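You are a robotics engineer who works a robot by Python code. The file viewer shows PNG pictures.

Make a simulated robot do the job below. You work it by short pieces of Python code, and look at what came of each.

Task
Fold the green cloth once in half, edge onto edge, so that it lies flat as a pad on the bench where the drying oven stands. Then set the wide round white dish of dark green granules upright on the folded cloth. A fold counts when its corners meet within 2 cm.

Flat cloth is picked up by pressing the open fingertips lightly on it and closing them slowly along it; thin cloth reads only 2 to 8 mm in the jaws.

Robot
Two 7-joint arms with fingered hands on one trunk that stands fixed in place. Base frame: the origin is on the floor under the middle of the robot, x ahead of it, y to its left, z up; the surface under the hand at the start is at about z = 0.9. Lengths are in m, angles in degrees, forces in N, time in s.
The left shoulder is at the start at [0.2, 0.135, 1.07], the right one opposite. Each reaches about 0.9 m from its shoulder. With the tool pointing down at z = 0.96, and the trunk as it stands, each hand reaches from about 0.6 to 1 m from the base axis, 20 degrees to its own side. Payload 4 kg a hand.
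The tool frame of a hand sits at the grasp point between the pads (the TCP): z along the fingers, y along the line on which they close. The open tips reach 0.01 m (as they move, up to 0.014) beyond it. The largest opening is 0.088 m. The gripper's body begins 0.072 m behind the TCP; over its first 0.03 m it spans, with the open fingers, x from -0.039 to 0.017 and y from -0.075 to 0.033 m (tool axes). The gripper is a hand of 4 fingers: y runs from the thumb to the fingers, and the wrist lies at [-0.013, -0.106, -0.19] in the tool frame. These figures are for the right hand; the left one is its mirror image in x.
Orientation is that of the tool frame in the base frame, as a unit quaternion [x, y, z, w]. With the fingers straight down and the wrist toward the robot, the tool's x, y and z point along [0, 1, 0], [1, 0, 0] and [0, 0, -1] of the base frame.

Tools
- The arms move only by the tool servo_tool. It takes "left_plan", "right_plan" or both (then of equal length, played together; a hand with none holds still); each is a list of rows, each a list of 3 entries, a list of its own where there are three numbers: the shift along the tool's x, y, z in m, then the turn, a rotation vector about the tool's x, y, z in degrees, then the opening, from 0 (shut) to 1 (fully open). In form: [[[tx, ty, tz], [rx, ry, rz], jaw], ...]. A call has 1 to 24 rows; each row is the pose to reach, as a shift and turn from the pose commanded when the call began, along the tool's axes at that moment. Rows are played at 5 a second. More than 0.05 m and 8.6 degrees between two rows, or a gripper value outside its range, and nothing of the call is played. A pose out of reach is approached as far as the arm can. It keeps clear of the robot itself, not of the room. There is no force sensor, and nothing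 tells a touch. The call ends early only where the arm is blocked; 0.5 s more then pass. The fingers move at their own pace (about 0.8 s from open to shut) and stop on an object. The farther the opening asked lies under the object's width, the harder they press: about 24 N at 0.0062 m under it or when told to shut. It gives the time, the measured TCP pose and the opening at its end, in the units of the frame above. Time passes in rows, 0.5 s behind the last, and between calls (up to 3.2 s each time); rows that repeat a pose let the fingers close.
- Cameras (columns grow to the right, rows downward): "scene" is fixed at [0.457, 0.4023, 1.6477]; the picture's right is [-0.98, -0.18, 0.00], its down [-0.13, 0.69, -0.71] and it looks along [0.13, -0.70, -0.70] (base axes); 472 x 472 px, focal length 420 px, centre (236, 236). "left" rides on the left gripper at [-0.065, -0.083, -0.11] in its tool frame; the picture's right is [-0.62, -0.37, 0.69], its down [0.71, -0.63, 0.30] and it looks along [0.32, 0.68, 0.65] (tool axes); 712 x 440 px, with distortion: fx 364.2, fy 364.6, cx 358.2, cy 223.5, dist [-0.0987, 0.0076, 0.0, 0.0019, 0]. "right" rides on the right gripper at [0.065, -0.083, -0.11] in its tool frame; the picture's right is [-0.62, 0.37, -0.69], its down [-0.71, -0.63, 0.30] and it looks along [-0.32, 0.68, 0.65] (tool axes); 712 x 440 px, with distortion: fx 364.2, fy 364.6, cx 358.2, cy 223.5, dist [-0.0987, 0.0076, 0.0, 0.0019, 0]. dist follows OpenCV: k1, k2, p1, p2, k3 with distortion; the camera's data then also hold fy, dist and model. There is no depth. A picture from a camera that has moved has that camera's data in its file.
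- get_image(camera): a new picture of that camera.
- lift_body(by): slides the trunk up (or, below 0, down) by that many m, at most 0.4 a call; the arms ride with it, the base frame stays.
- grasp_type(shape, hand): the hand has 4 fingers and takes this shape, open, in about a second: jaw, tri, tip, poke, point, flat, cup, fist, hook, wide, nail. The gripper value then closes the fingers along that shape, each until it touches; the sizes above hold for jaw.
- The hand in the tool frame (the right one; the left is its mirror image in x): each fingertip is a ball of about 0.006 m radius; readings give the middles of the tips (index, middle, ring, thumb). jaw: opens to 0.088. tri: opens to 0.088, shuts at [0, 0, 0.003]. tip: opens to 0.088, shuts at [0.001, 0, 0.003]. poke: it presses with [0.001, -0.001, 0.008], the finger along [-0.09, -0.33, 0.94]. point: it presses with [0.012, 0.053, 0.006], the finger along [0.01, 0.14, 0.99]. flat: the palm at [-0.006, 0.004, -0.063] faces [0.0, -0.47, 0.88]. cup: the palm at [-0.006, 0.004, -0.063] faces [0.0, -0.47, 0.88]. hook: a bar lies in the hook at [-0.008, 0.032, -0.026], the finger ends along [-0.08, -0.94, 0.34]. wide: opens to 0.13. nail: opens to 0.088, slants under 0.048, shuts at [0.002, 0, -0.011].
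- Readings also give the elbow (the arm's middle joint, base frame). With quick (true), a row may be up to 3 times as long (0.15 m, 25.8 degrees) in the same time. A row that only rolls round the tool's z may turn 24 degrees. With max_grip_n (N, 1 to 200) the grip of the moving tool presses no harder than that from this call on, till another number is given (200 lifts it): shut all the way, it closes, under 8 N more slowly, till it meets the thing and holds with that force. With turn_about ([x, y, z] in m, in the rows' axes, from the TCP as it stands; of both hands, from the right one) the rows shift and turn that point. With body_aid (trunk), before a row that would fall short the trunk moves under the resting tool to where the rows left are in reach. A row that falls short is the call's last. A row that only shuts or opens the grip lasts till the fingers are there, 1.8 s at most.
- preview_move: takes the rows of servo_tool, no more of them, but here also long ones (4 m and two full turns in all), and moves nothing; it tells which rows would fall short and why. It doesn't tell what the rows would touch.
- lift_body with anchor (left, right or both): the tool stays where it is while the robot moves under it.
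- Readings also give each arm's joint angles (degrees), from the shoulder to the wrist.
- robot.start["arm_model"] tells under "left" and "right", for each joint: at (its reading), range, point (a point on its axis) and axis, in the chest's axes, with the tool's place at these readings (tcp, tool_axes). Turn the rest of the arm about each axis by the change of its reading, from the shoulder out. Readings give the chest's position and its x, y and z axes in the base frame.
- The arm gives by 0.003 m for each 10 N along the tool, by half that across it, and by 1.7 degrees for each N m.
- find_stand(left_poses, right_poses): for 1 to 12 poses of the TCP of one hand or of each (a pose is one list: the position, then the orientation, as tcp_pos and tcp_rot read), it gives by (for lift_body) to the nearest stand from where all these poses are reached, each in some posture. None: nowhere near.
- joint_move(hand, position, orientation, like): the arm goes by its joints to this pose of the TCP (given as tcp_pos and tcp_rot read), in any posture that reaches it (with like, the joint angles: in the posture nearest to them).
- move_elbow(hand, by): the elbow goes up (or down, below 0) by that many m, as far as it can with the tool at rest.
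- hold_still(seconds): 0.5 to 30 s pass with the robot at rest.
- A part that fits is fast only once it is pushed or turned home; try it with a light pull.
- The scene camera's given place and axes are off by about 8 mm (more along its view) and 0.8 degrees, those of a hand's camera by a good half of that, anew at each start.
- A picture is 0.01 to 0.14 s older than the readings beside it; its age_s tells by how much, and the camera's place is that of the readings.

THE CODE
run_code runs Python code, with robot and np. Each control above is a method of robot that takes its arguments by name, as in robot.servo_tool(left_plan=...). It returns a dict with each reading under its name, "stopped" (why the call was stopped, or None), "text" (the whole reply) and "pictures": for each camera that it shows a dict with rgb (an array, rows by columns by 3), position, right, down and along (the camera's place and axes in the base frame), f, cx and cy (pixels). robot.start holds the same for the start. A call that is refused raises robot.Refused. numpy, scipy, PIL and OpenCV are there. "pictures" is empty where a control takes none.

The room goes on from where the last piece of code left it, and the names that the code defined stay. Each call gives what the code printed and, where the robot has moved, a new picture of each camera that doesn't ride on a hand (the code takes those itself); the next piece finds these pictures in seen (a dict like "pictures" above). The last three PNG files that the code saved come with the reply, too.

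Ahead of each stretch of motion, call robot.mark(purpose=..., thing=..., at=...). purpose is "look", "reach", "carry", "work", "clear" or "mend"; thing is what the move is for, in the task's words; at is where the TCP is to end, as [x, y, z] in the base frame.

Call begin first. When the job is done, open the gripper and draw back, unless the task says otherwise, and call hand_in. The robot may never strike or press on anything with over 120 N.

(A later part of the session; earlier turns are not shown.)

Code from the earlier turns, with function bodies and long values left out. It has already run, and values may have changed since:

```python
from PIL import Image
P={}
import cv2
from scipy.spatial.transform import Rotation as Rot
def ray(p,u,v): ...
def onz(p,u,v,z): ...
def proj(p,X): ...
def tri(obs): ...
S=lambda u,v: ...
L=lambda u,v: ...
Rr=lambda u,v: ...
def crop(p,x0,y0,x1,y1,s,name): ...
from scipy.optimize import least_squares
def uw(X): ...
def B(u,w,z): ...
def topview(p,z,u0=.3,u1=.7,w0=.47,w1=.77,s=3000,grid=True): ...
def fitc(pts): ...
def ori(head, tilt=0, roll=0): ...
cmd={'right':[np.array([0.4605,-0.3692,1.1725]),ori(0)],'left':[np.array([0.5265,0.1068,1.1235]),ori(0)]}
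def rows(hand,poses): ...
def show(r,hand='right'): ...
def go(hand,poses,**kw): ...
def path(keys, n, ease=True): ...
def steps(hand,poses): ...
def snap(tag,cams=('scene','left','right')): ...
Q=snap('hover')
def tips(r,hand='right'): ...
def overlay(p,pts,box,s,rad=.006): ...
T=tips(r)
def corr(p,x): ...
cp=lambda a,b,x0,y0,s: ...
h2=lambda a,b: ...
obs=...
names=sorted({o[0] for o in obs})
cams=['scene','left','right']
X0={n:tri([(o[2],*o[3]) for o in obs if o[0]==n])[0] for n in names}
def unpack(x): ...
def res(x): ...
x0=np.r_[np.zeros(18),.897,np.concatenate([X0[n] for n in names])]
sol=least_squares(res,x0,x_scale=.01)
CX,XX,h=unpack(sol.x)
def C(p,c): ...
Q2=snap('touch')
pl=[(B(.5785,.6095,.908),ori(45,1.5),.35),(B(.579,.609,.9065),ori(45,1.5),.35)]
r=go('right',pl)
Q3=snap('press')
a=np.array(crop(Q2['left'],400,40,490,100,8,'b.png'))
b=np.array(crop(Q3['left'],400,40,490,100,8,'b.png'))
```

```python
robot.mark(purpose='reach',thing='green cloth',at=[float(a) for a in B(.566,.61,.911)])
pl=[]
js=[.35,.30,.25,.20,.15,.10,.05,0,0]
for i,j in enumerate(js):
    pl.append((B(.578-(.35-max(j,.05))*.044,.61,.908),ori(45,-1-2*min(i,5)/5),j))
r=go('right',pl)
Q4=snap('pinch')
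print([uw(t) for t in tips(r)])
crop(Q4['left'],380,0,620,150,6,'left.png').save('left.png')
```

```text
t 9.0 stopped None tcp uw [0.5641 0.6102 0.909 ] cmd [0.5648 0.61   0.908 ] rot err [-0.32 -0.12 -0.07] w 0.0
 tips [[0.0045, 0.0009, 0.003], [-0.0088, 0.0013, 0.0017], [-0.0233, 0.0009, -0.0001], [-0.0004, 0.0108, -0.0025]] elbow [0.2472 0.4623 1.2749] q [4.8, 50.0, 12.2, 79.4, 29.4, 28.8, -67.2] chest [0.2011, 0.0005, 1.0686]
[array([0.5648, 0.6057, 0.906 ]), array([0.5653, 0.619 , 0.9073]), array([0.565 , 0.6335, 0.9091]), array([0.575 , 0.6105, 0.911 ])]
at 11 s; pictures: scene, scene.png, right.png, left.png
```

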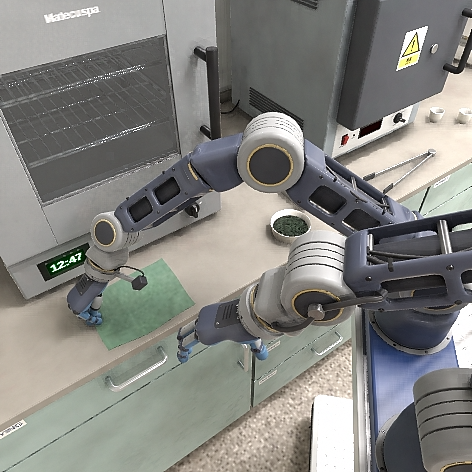

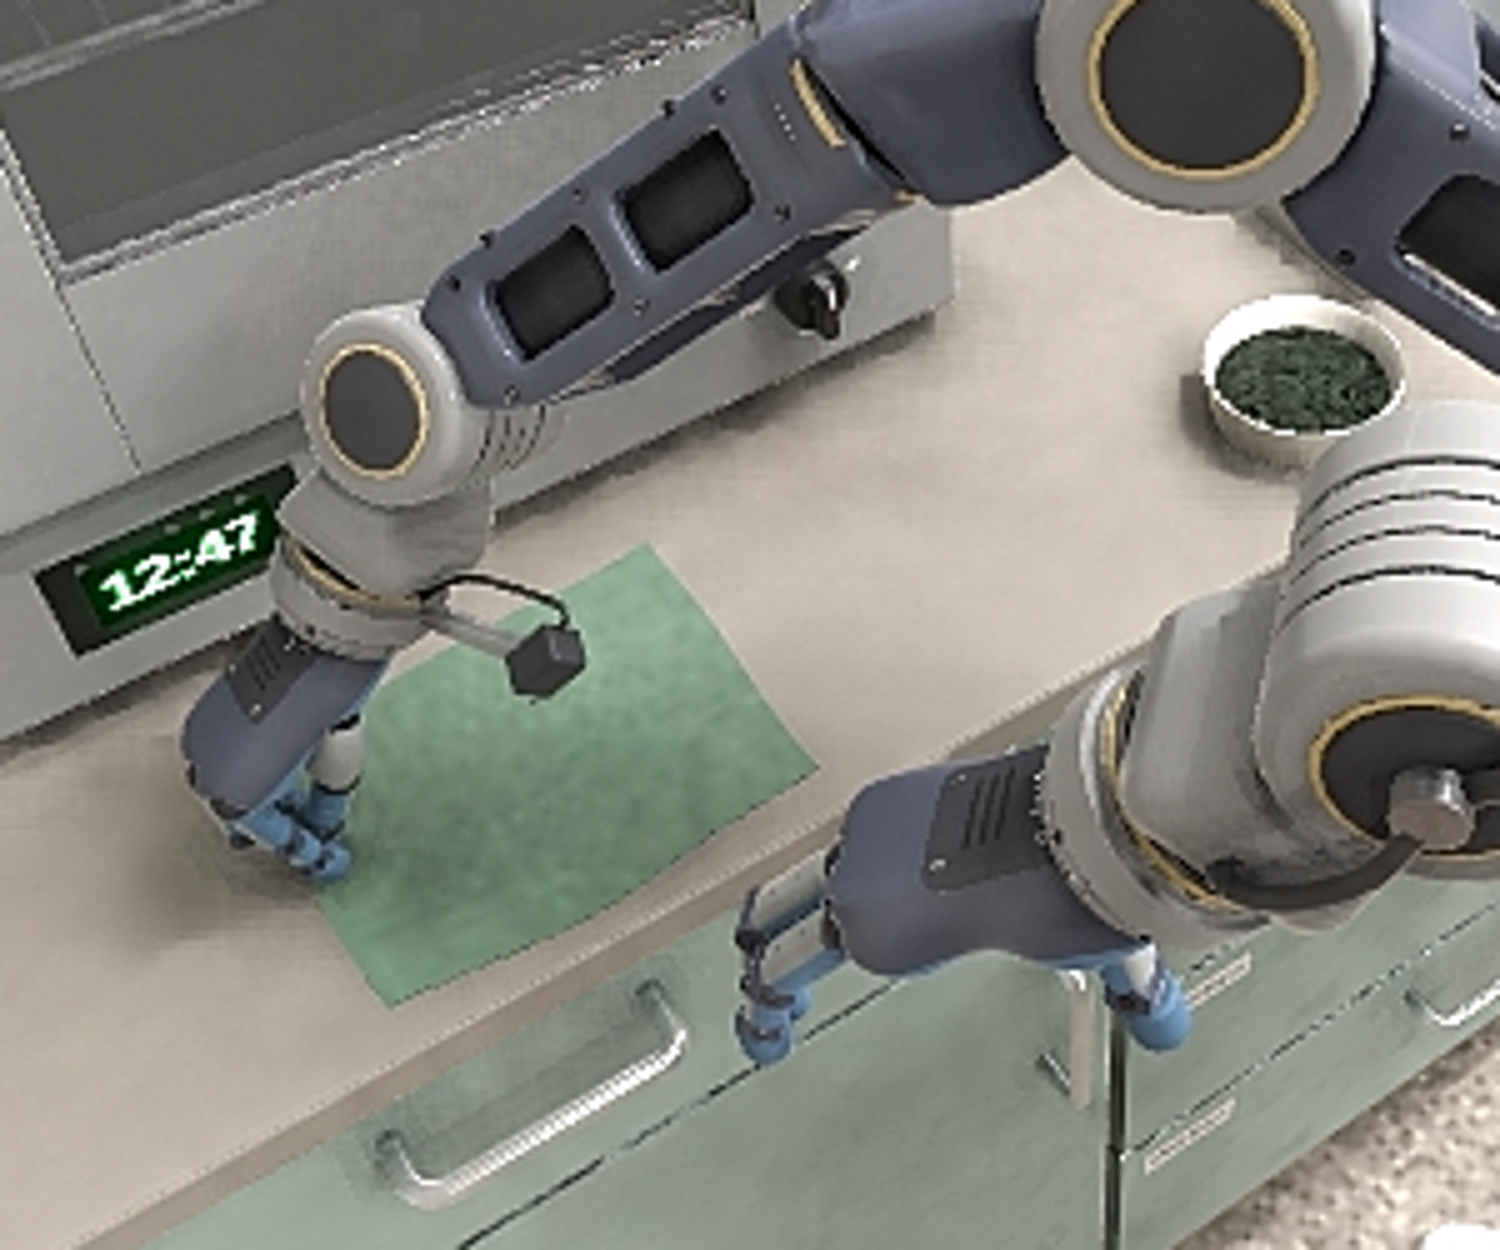

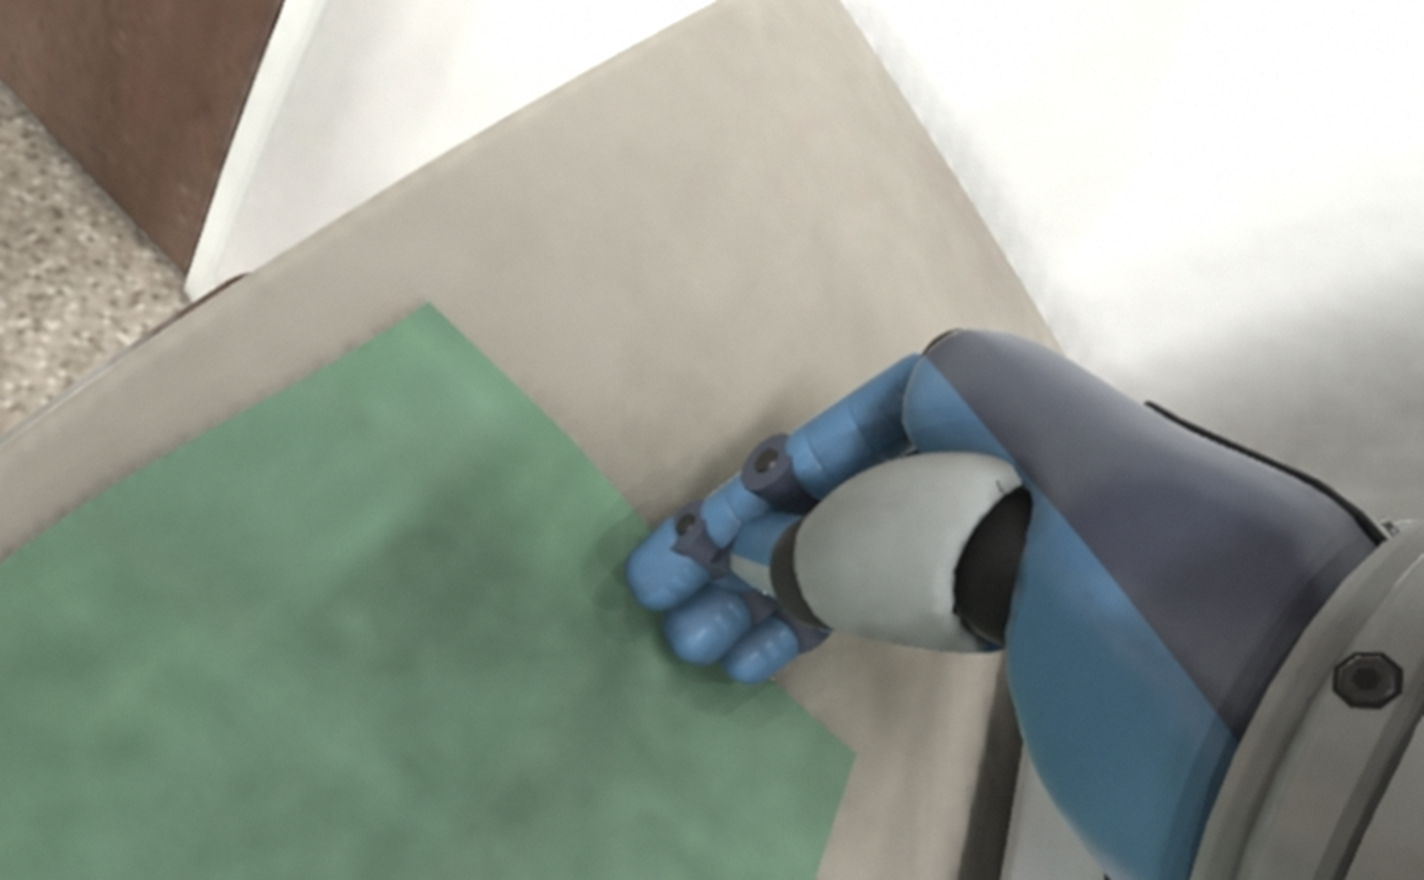

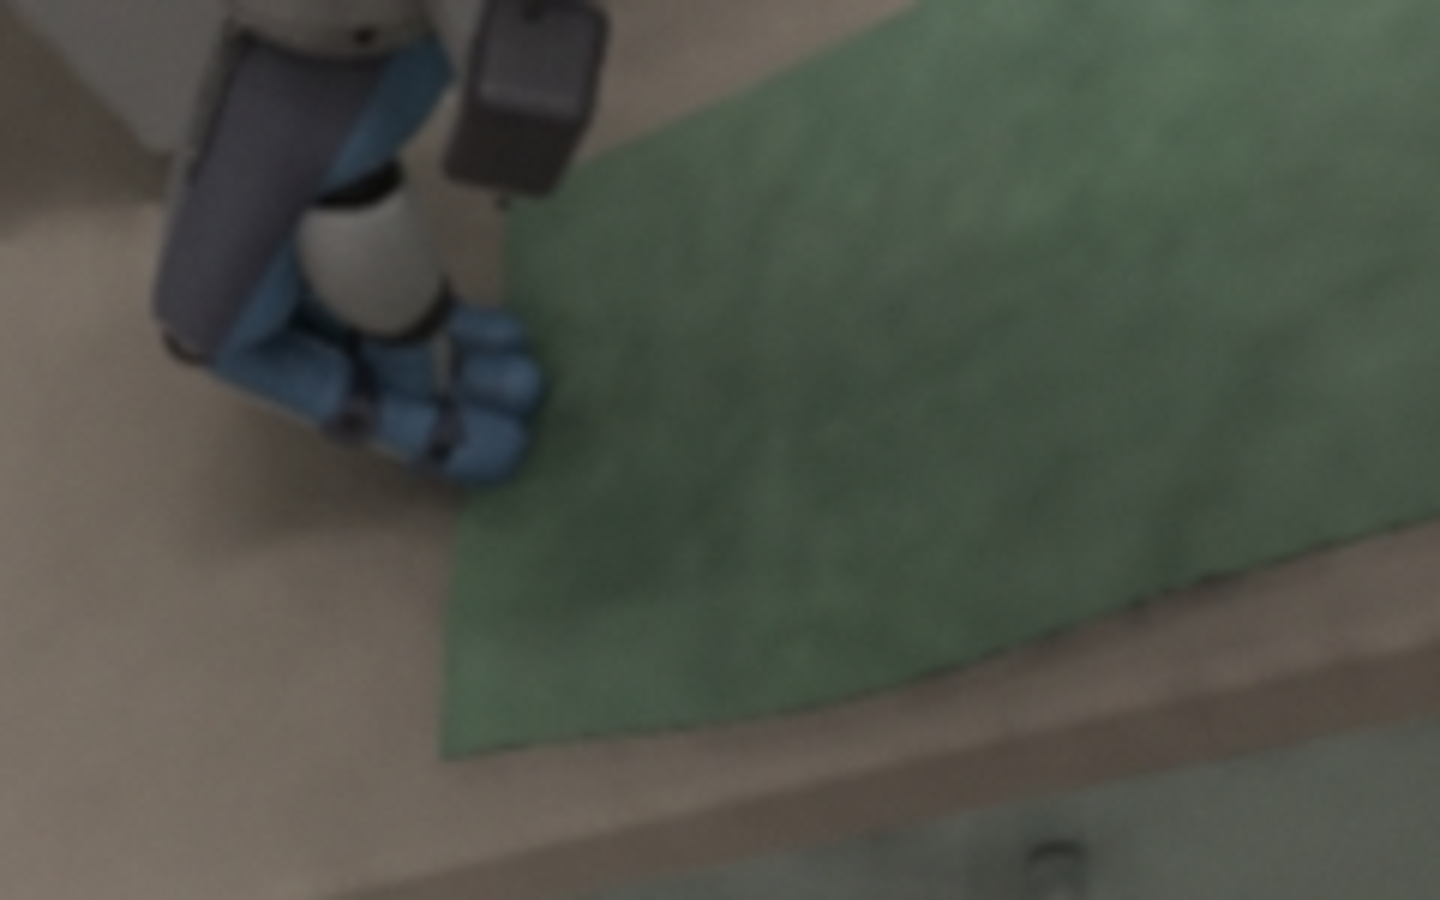

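```python
import importlib.util; print(importlib.util.find_spec('matplotlib'))
from scipy.ndimage import gaussian_filter, gaussian_filter1d
def edge_profile(p,z,side,a0,a1,b0,b1,s=4000):
    # side 'u': edge position u(w); side 'w': edge position w(u)
    if side=='u': im=topview(p,z,b0,b1,a0,a1,s,False)
    else: im=topview(p,z,a0,a1,b0,b1,s,False)
    f=im.astype(float); g=(f[...,1]-f[...,0])/(f.sum(2)+1)*3
    g=gaussian_filter(g,1.5)
    if side=='w': g=g.T
    lo,hi=np.percentile(g,10),np.percentile(g,90)
    m=np.clip((g-lo)/(hi-lo)*2-.5,0,1)
    return a1-(np.arange(g.shape[0])+.5)/s, m.sum(1)/s
def plot(curves,name,sx=7000,sy=60000):
    im=np.full((900,1400,3),255,np.uint8)
    for k,(a,b) in enumerate(curves):
        b=b-b.mean(); pts=np.c_[(a-a.min())*sx+20,150+k*200-b*sy*.5].astype(np.int32)
        cv2.polylines(im,[pts],False,(0,0,0),1)
        for t in np.arange(np.ceil(a.min()*100)/100,a.max(),.01):
            x=int((t-a.min())*sx+20); cv2.putText(im,'%.2f'%t,(x-15,240+k*200),0,.4,(255,0,0),1); cv2.line(im,(x,220+k*200),(x,228+k*200),(255,0,0),1)
    Image.fromarray(im).save(name)
cs=[edge_profile(C(Q['right'],'right'),.901,'u',.535,.62,.595,.615),
edge_profile(C(Q['right'],'right'),.901,'w',.502,.598,.519,.54),
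edge_profile(C(P['left'],'left'),.901,'w',.408,.596,.515,.545),
edge_profile(C(P['left'],'left'),.901,'u',.535,.685,.585,.615)]
plot(cs,'a.png')
Image.fromarray(np.vstack([topview(C(Q4['right'],'right'),.901,.35,.65,.5,.72,2500),topview(C(Q4['scene'],'scene'),.901,.35,.65,.5,.72,2500)])).save('b.png')
```

```text
None
at 11 s; pictures: a.png, b.png
```

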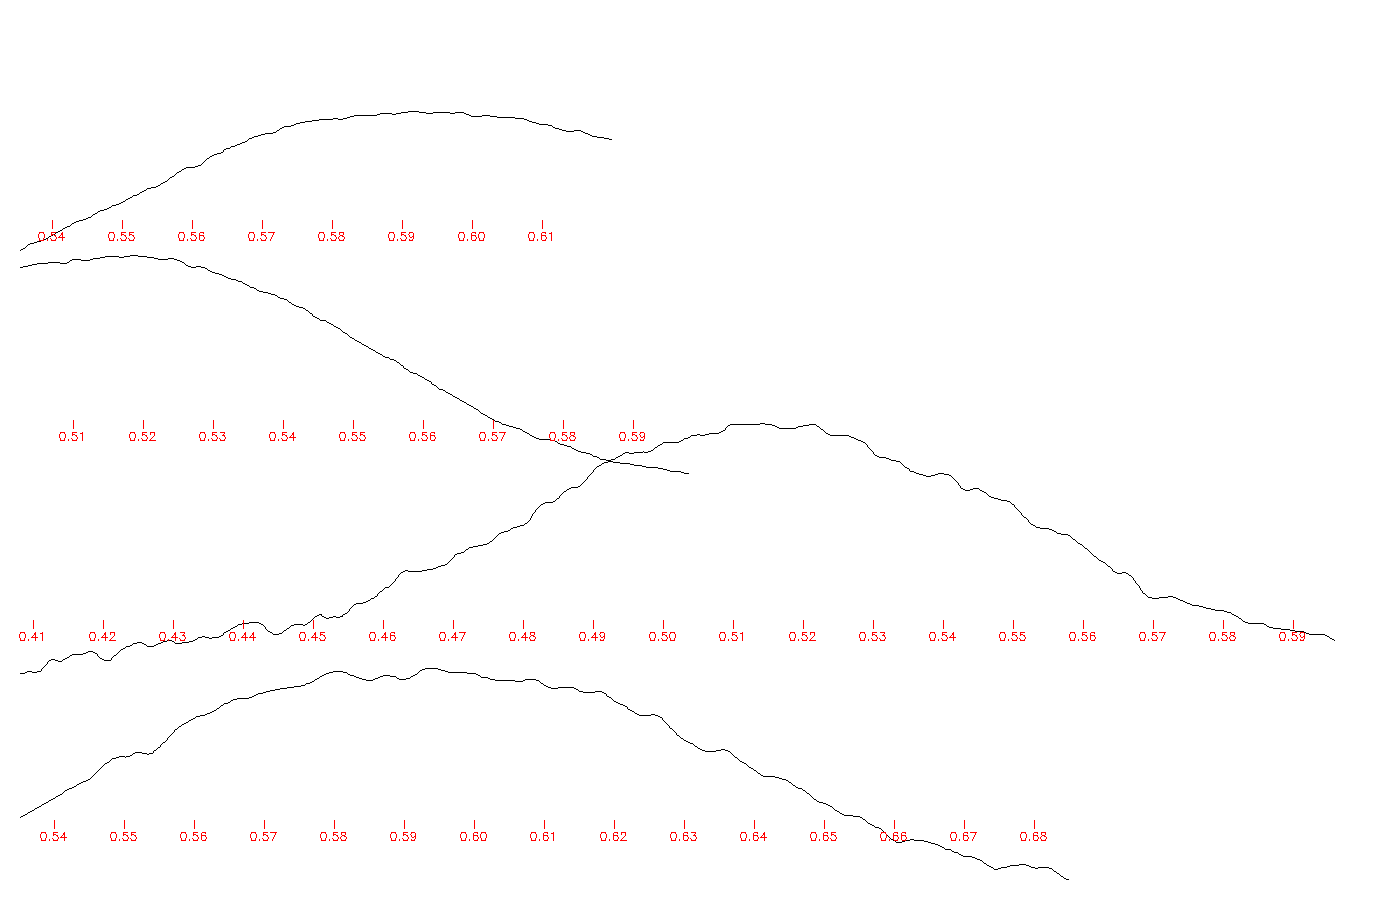

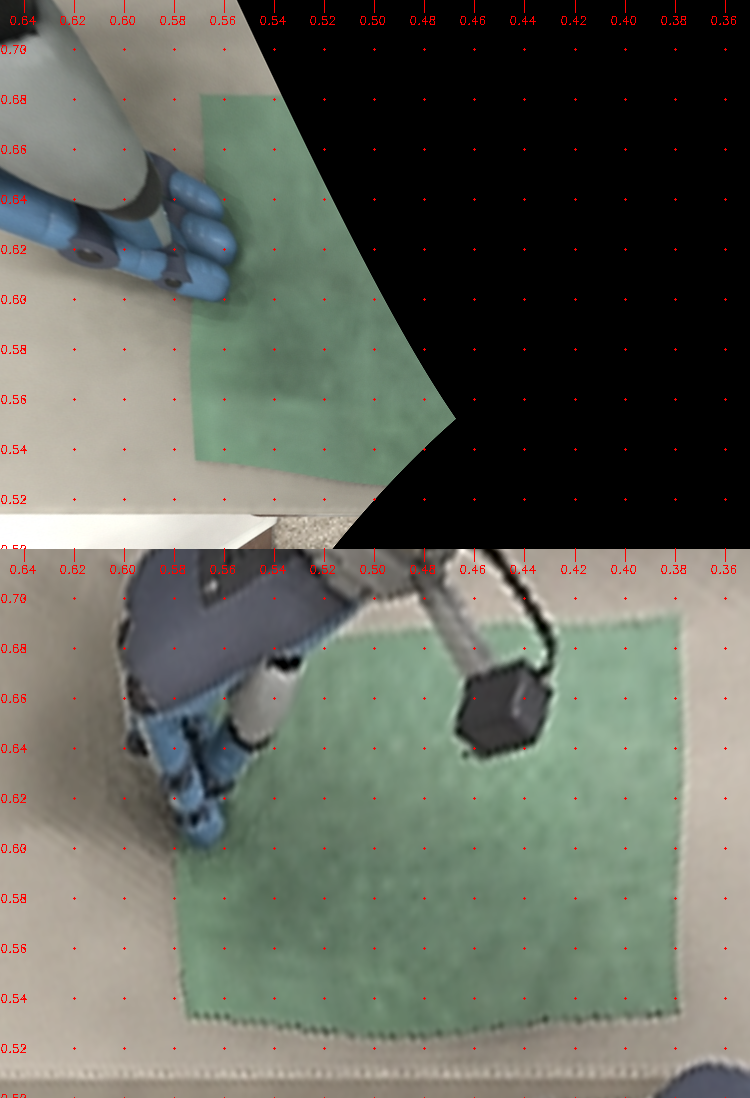

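```python
Q5=snap('x')
Image.fromarray(np.vstack([topview(C(Q5['left'],'left'),.901,.35,.65,.5,.72,2500),topview(C(Q5['right'],'right'),.901,.35,.65,.5,.72,2500)])).save('left.png')
print(uw(Q4['right']['position']),uw(Q5['right']['position']),Q4['right']['along'],Q5['right']['along'])
R=Rot.from_quat(r['right_tcp_rot']);print(uw(np.array(r['right_tcp_pos'])+R.apply([.065,-.083,-.11])),R.apply([-.32,.68,.65]))
import os; os.remove('scene.png')
```

```text
[0.4869 0.546  1.0212] [0.4869 0.546  1.0212] [ 0.6909  0.2309 -0.6851] [ 0.6909  0.2309 -0.6851]
[0.4862 0.545  1.0226] [ 0.6857  0.2325 -0.6804]
at 15 s; pictures: right.png, left.png
```

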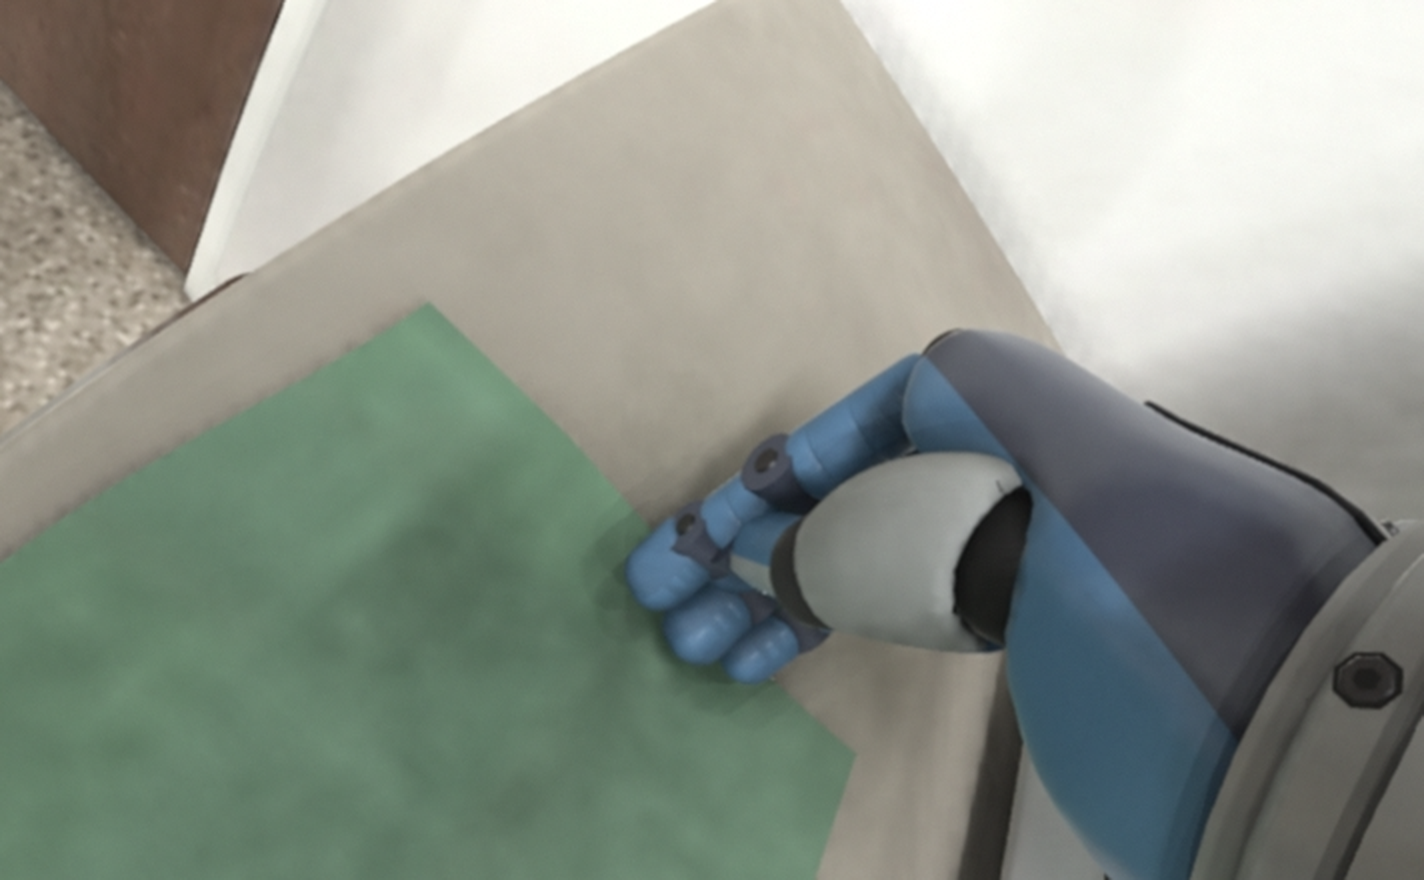

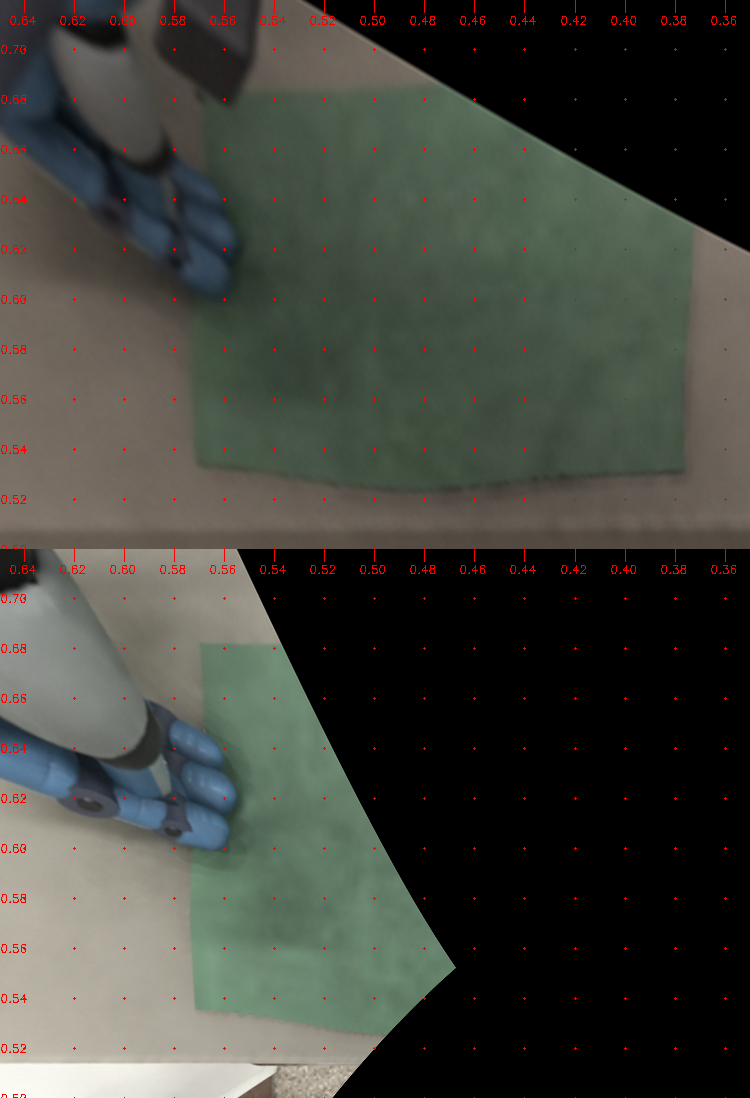

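```python
robot.mark(purpose='mend',thing='green cloth',at=[float(a) for a in B(.539,.608,.911)])
j=.48
pl=[(B(.5648,.61,.915),ori(45,-2),0),(B(.562,.6095,.922),ori(45,-1),.15),(B(.553,.609,.925),ori(45,0),.35),(B(.544,.608,.924),ori(45,1),j),(B(.540,.6075,.920),ori(45,1.3),j),(B(.5395,.607,.915),ori(45,1.3),j),(B(.5395,.607,.911),ori(45,1.3),j),(B(.5395,.607,.907),ori(45,1.3),j)]
r=go('right',pl)
Q6=snap('press2')
print([uw(t) for t in tips(r)])
crop(Q6['left'],380,0,620,150,6,'left.png')
Image.fromarray(np.vstack([topview(C(Q6['left'],'left'),.901,.35,.65,.5,.72,2500),topview(C(Q6['right'],'right'),.901,.35,.65,.5,.72,2500)])).save('scene.png')
```

```text
t 17.2 stopped None tcp uw [0.5399 0.6072 0.9104] cmd [0.5395 0.607  0.907 ] rot err [-0.04  0.06 -0.08] w 0.0409
 tips [[0.0053, 0.0267, 0.0032], [-0.0091, 0.0271, 0.0031], [-0.0231, 0.0274, 0.0001], [-0.0004, -0.0269, 0.0024]] elbow [0.2067 0.4774 1.2868] q [13.7, 47.9, 21.1, 88.0, 33.2, 22.4, -76.2] chest [0.201, 0.0005, 1.0688]
[array([0.5666, 0.6019, 0.9078]), array([0.5671, 0.6163, 0.9079]), array([0.5673, 0.6303, 0.9109]), array([0.513 , 0.6076, 0.9074])]
at 17 s; pictures: scene, right.png, left.png, scene.png
```

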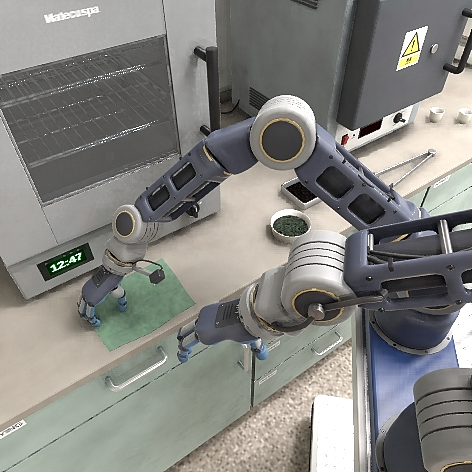

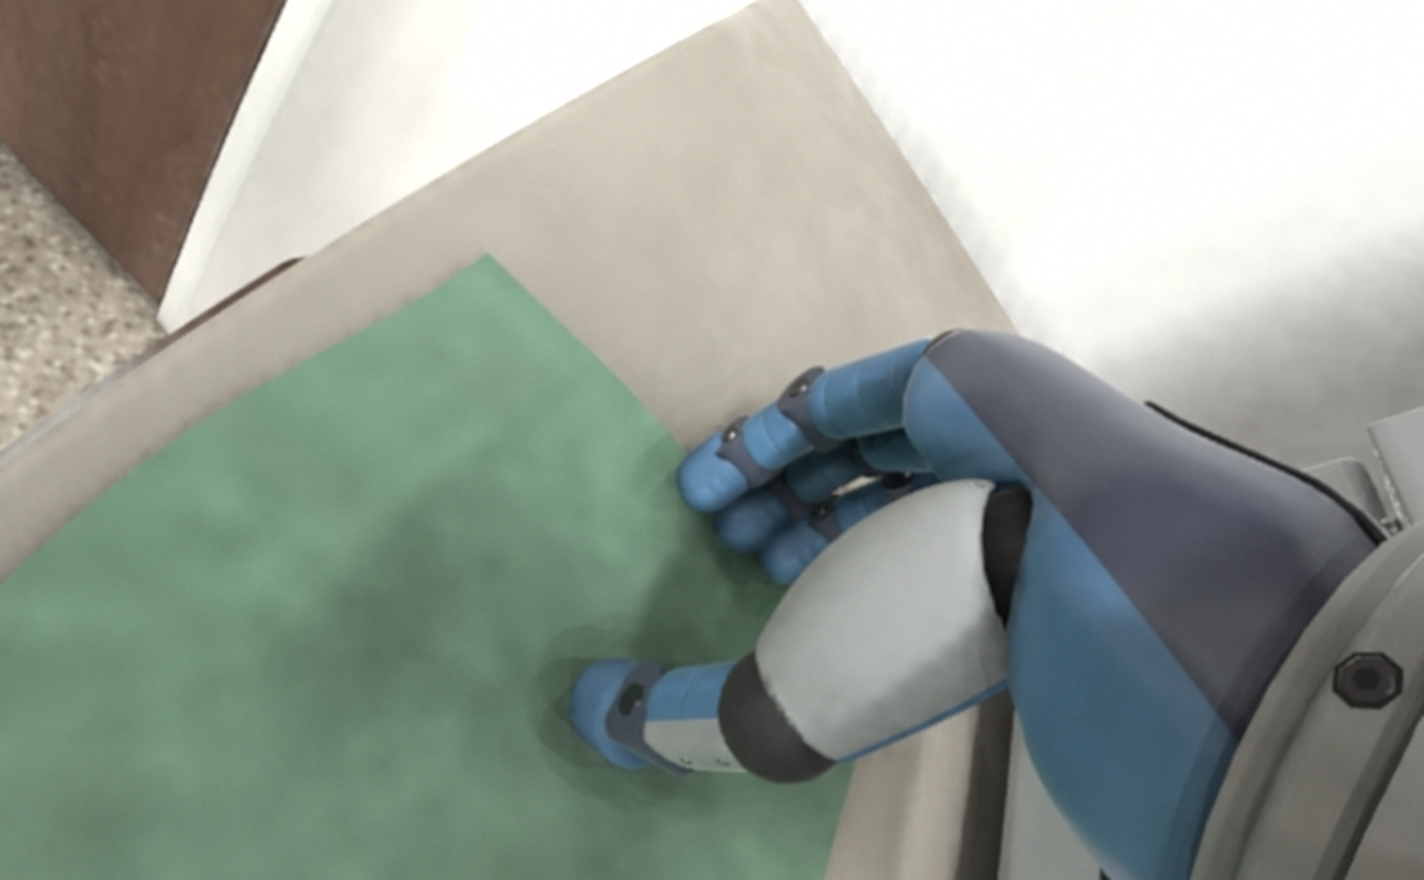

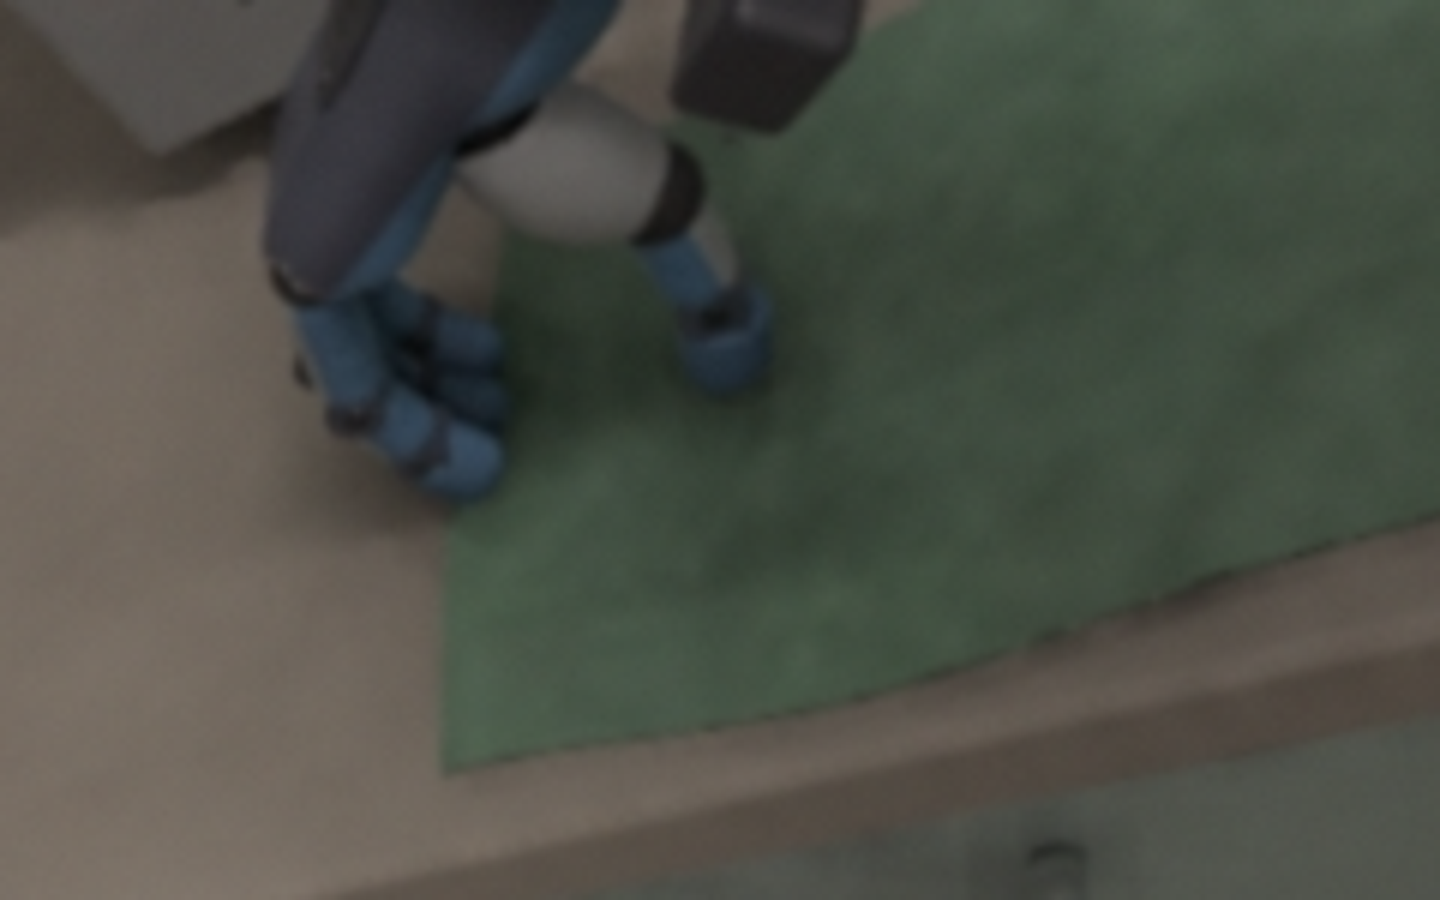

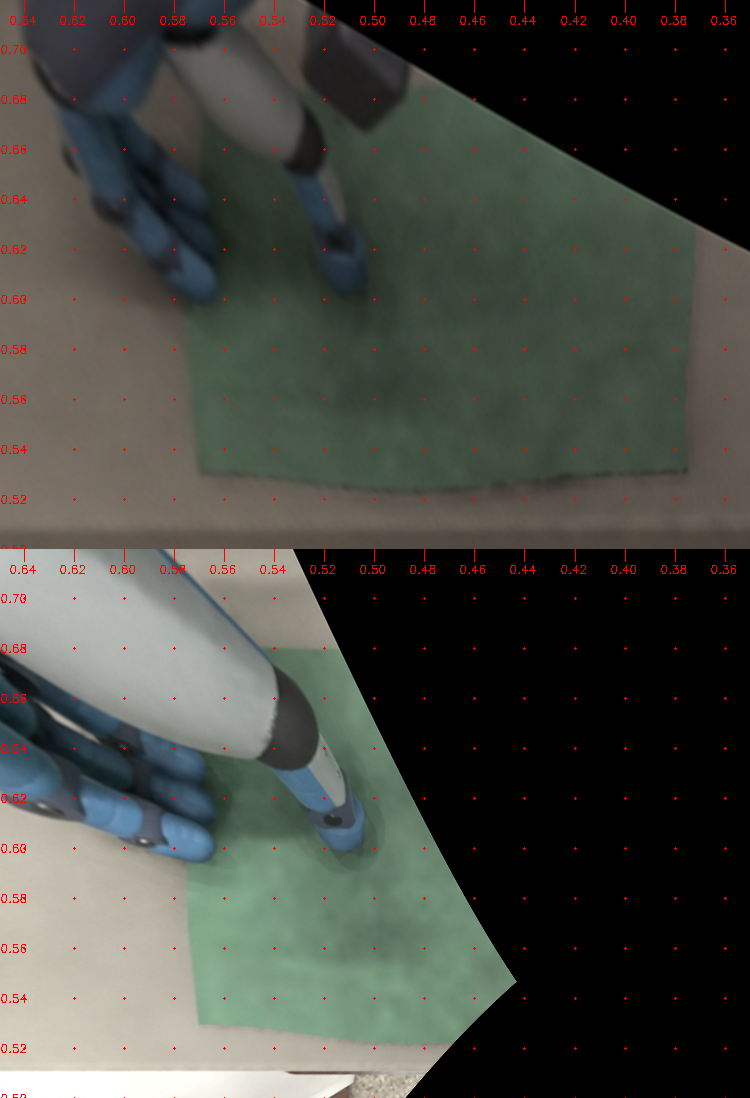

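```python
pl=[]
for j in [.44,.40,.36,.32,.28]:
    pl.append((B(.5395-(.48-j)*.044,.607,.9065),ori(45,1.5),j))
r=go('right',pl,max_grip_n=14)
Q7=snap('half')
print([uw(t) for t in tips(r)])
crop(Q7['left'],380,0,620,150,6,'left.png')
```

```text
t 18.6 stopped None tcp uw [0.531  0.6065 0.909 ] cmd [0.5307 0.607  0.9065] rot err [-0.14 -0.06 -0.08] w 0.019
 tips [[0.0042, 0.0115, 0.0013], [-0.0098, 0.0136, 0.002], [-0.0224, 0.011, -0.0002], [0.0007, -0.0087, 0.0002]] elbow [0.1999 0.4819 1.2881] q [15.5, 47.5, 22.5, 89.8, 33.6, 21.4, -77.7] chest [0.2011, 0.0005, 1.0685]
[array([0.5425, 0.6023, 0.908 ]), array([0.5446, 0.6163, 0.9074]), array([0.542 , 0.6289, 0.9095]), array([0.5223, 0.6058, 0.9086])]
at 19 s; pictures: scene, scene.png, right.png, left.png
```

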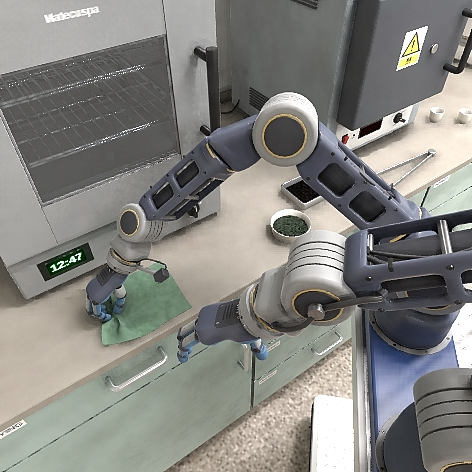

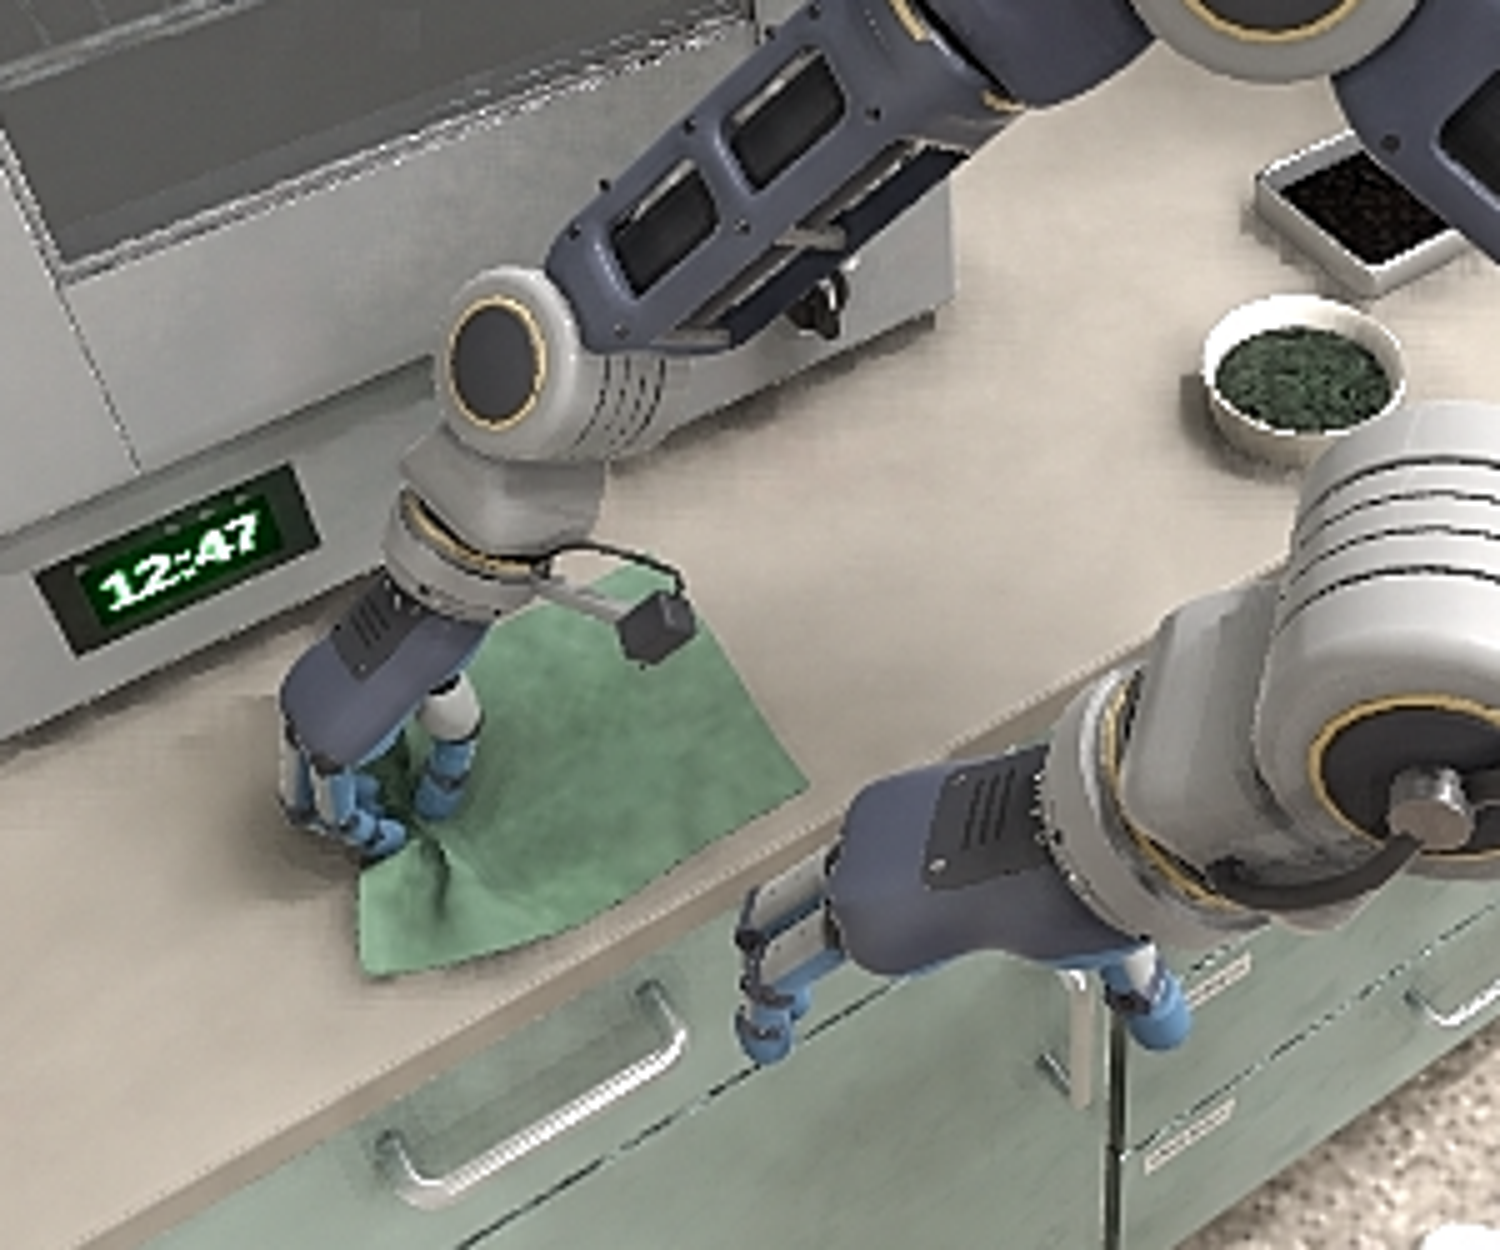

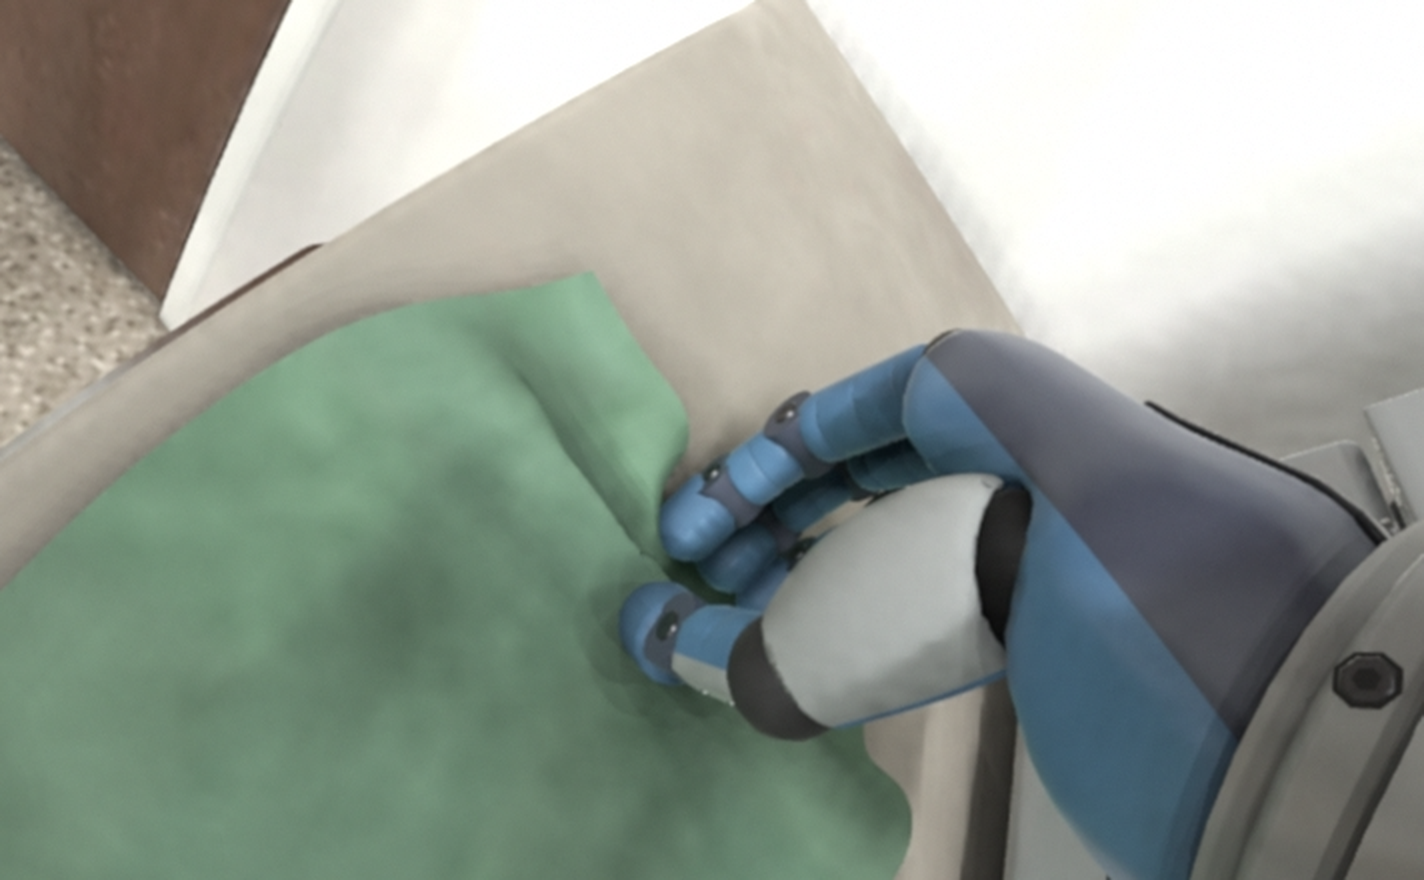

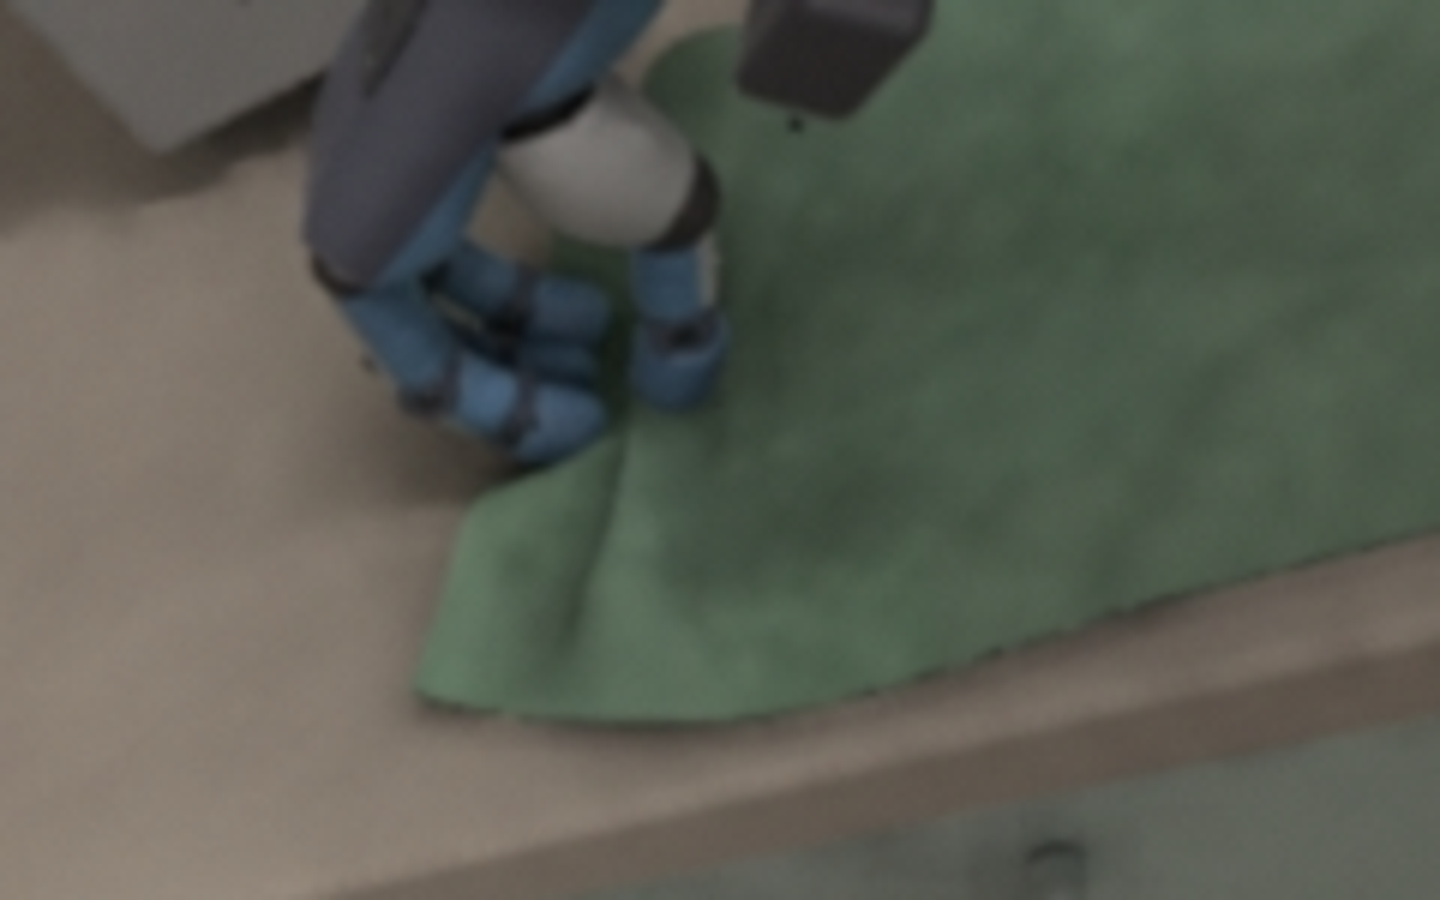

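```python
pl=[(B(.5305,.607,.9068),ori(45,1.5),j) for j in [.21,.14,.07,0,0]]
r=go('right',pl)
Q8=snap('shut')
print([uw(t) for t in tips(r)])
crop(Q8['left'],380,0,620,150,6,'left.png')
```

```text
t 20.3 stopped None tcp uw [0.5307 0.6068 0.9093] cmd [0.5305 0.607  0.9068] rot err [-0.14 -0.06 -0.08] w 0.0096
 tips [[0.0048, 0.0088, 0.0014], [-0.0082, 0.0092, 0.0027], [-0.0228, 0.0068, 0.0005], [0.0005, -0.0019, -0.0006]] elbow [0.2019 0.4792 1.2883] q [15.5, 47.5, 22.5, 89.7, 33.5, 21.5, -77.7] chest [0.201, 0.0004, 1.0685]
[array([0.5395, 0.602 , 0.9081]), array([0.54  , 0.615 , 0.9069]), array([0.5375, 0.6296, 0.909 ]), array([0.5288, 0.6063, 0.9098])]
at 20 s; pictures: scene, scene.png, right.png, left.png
```

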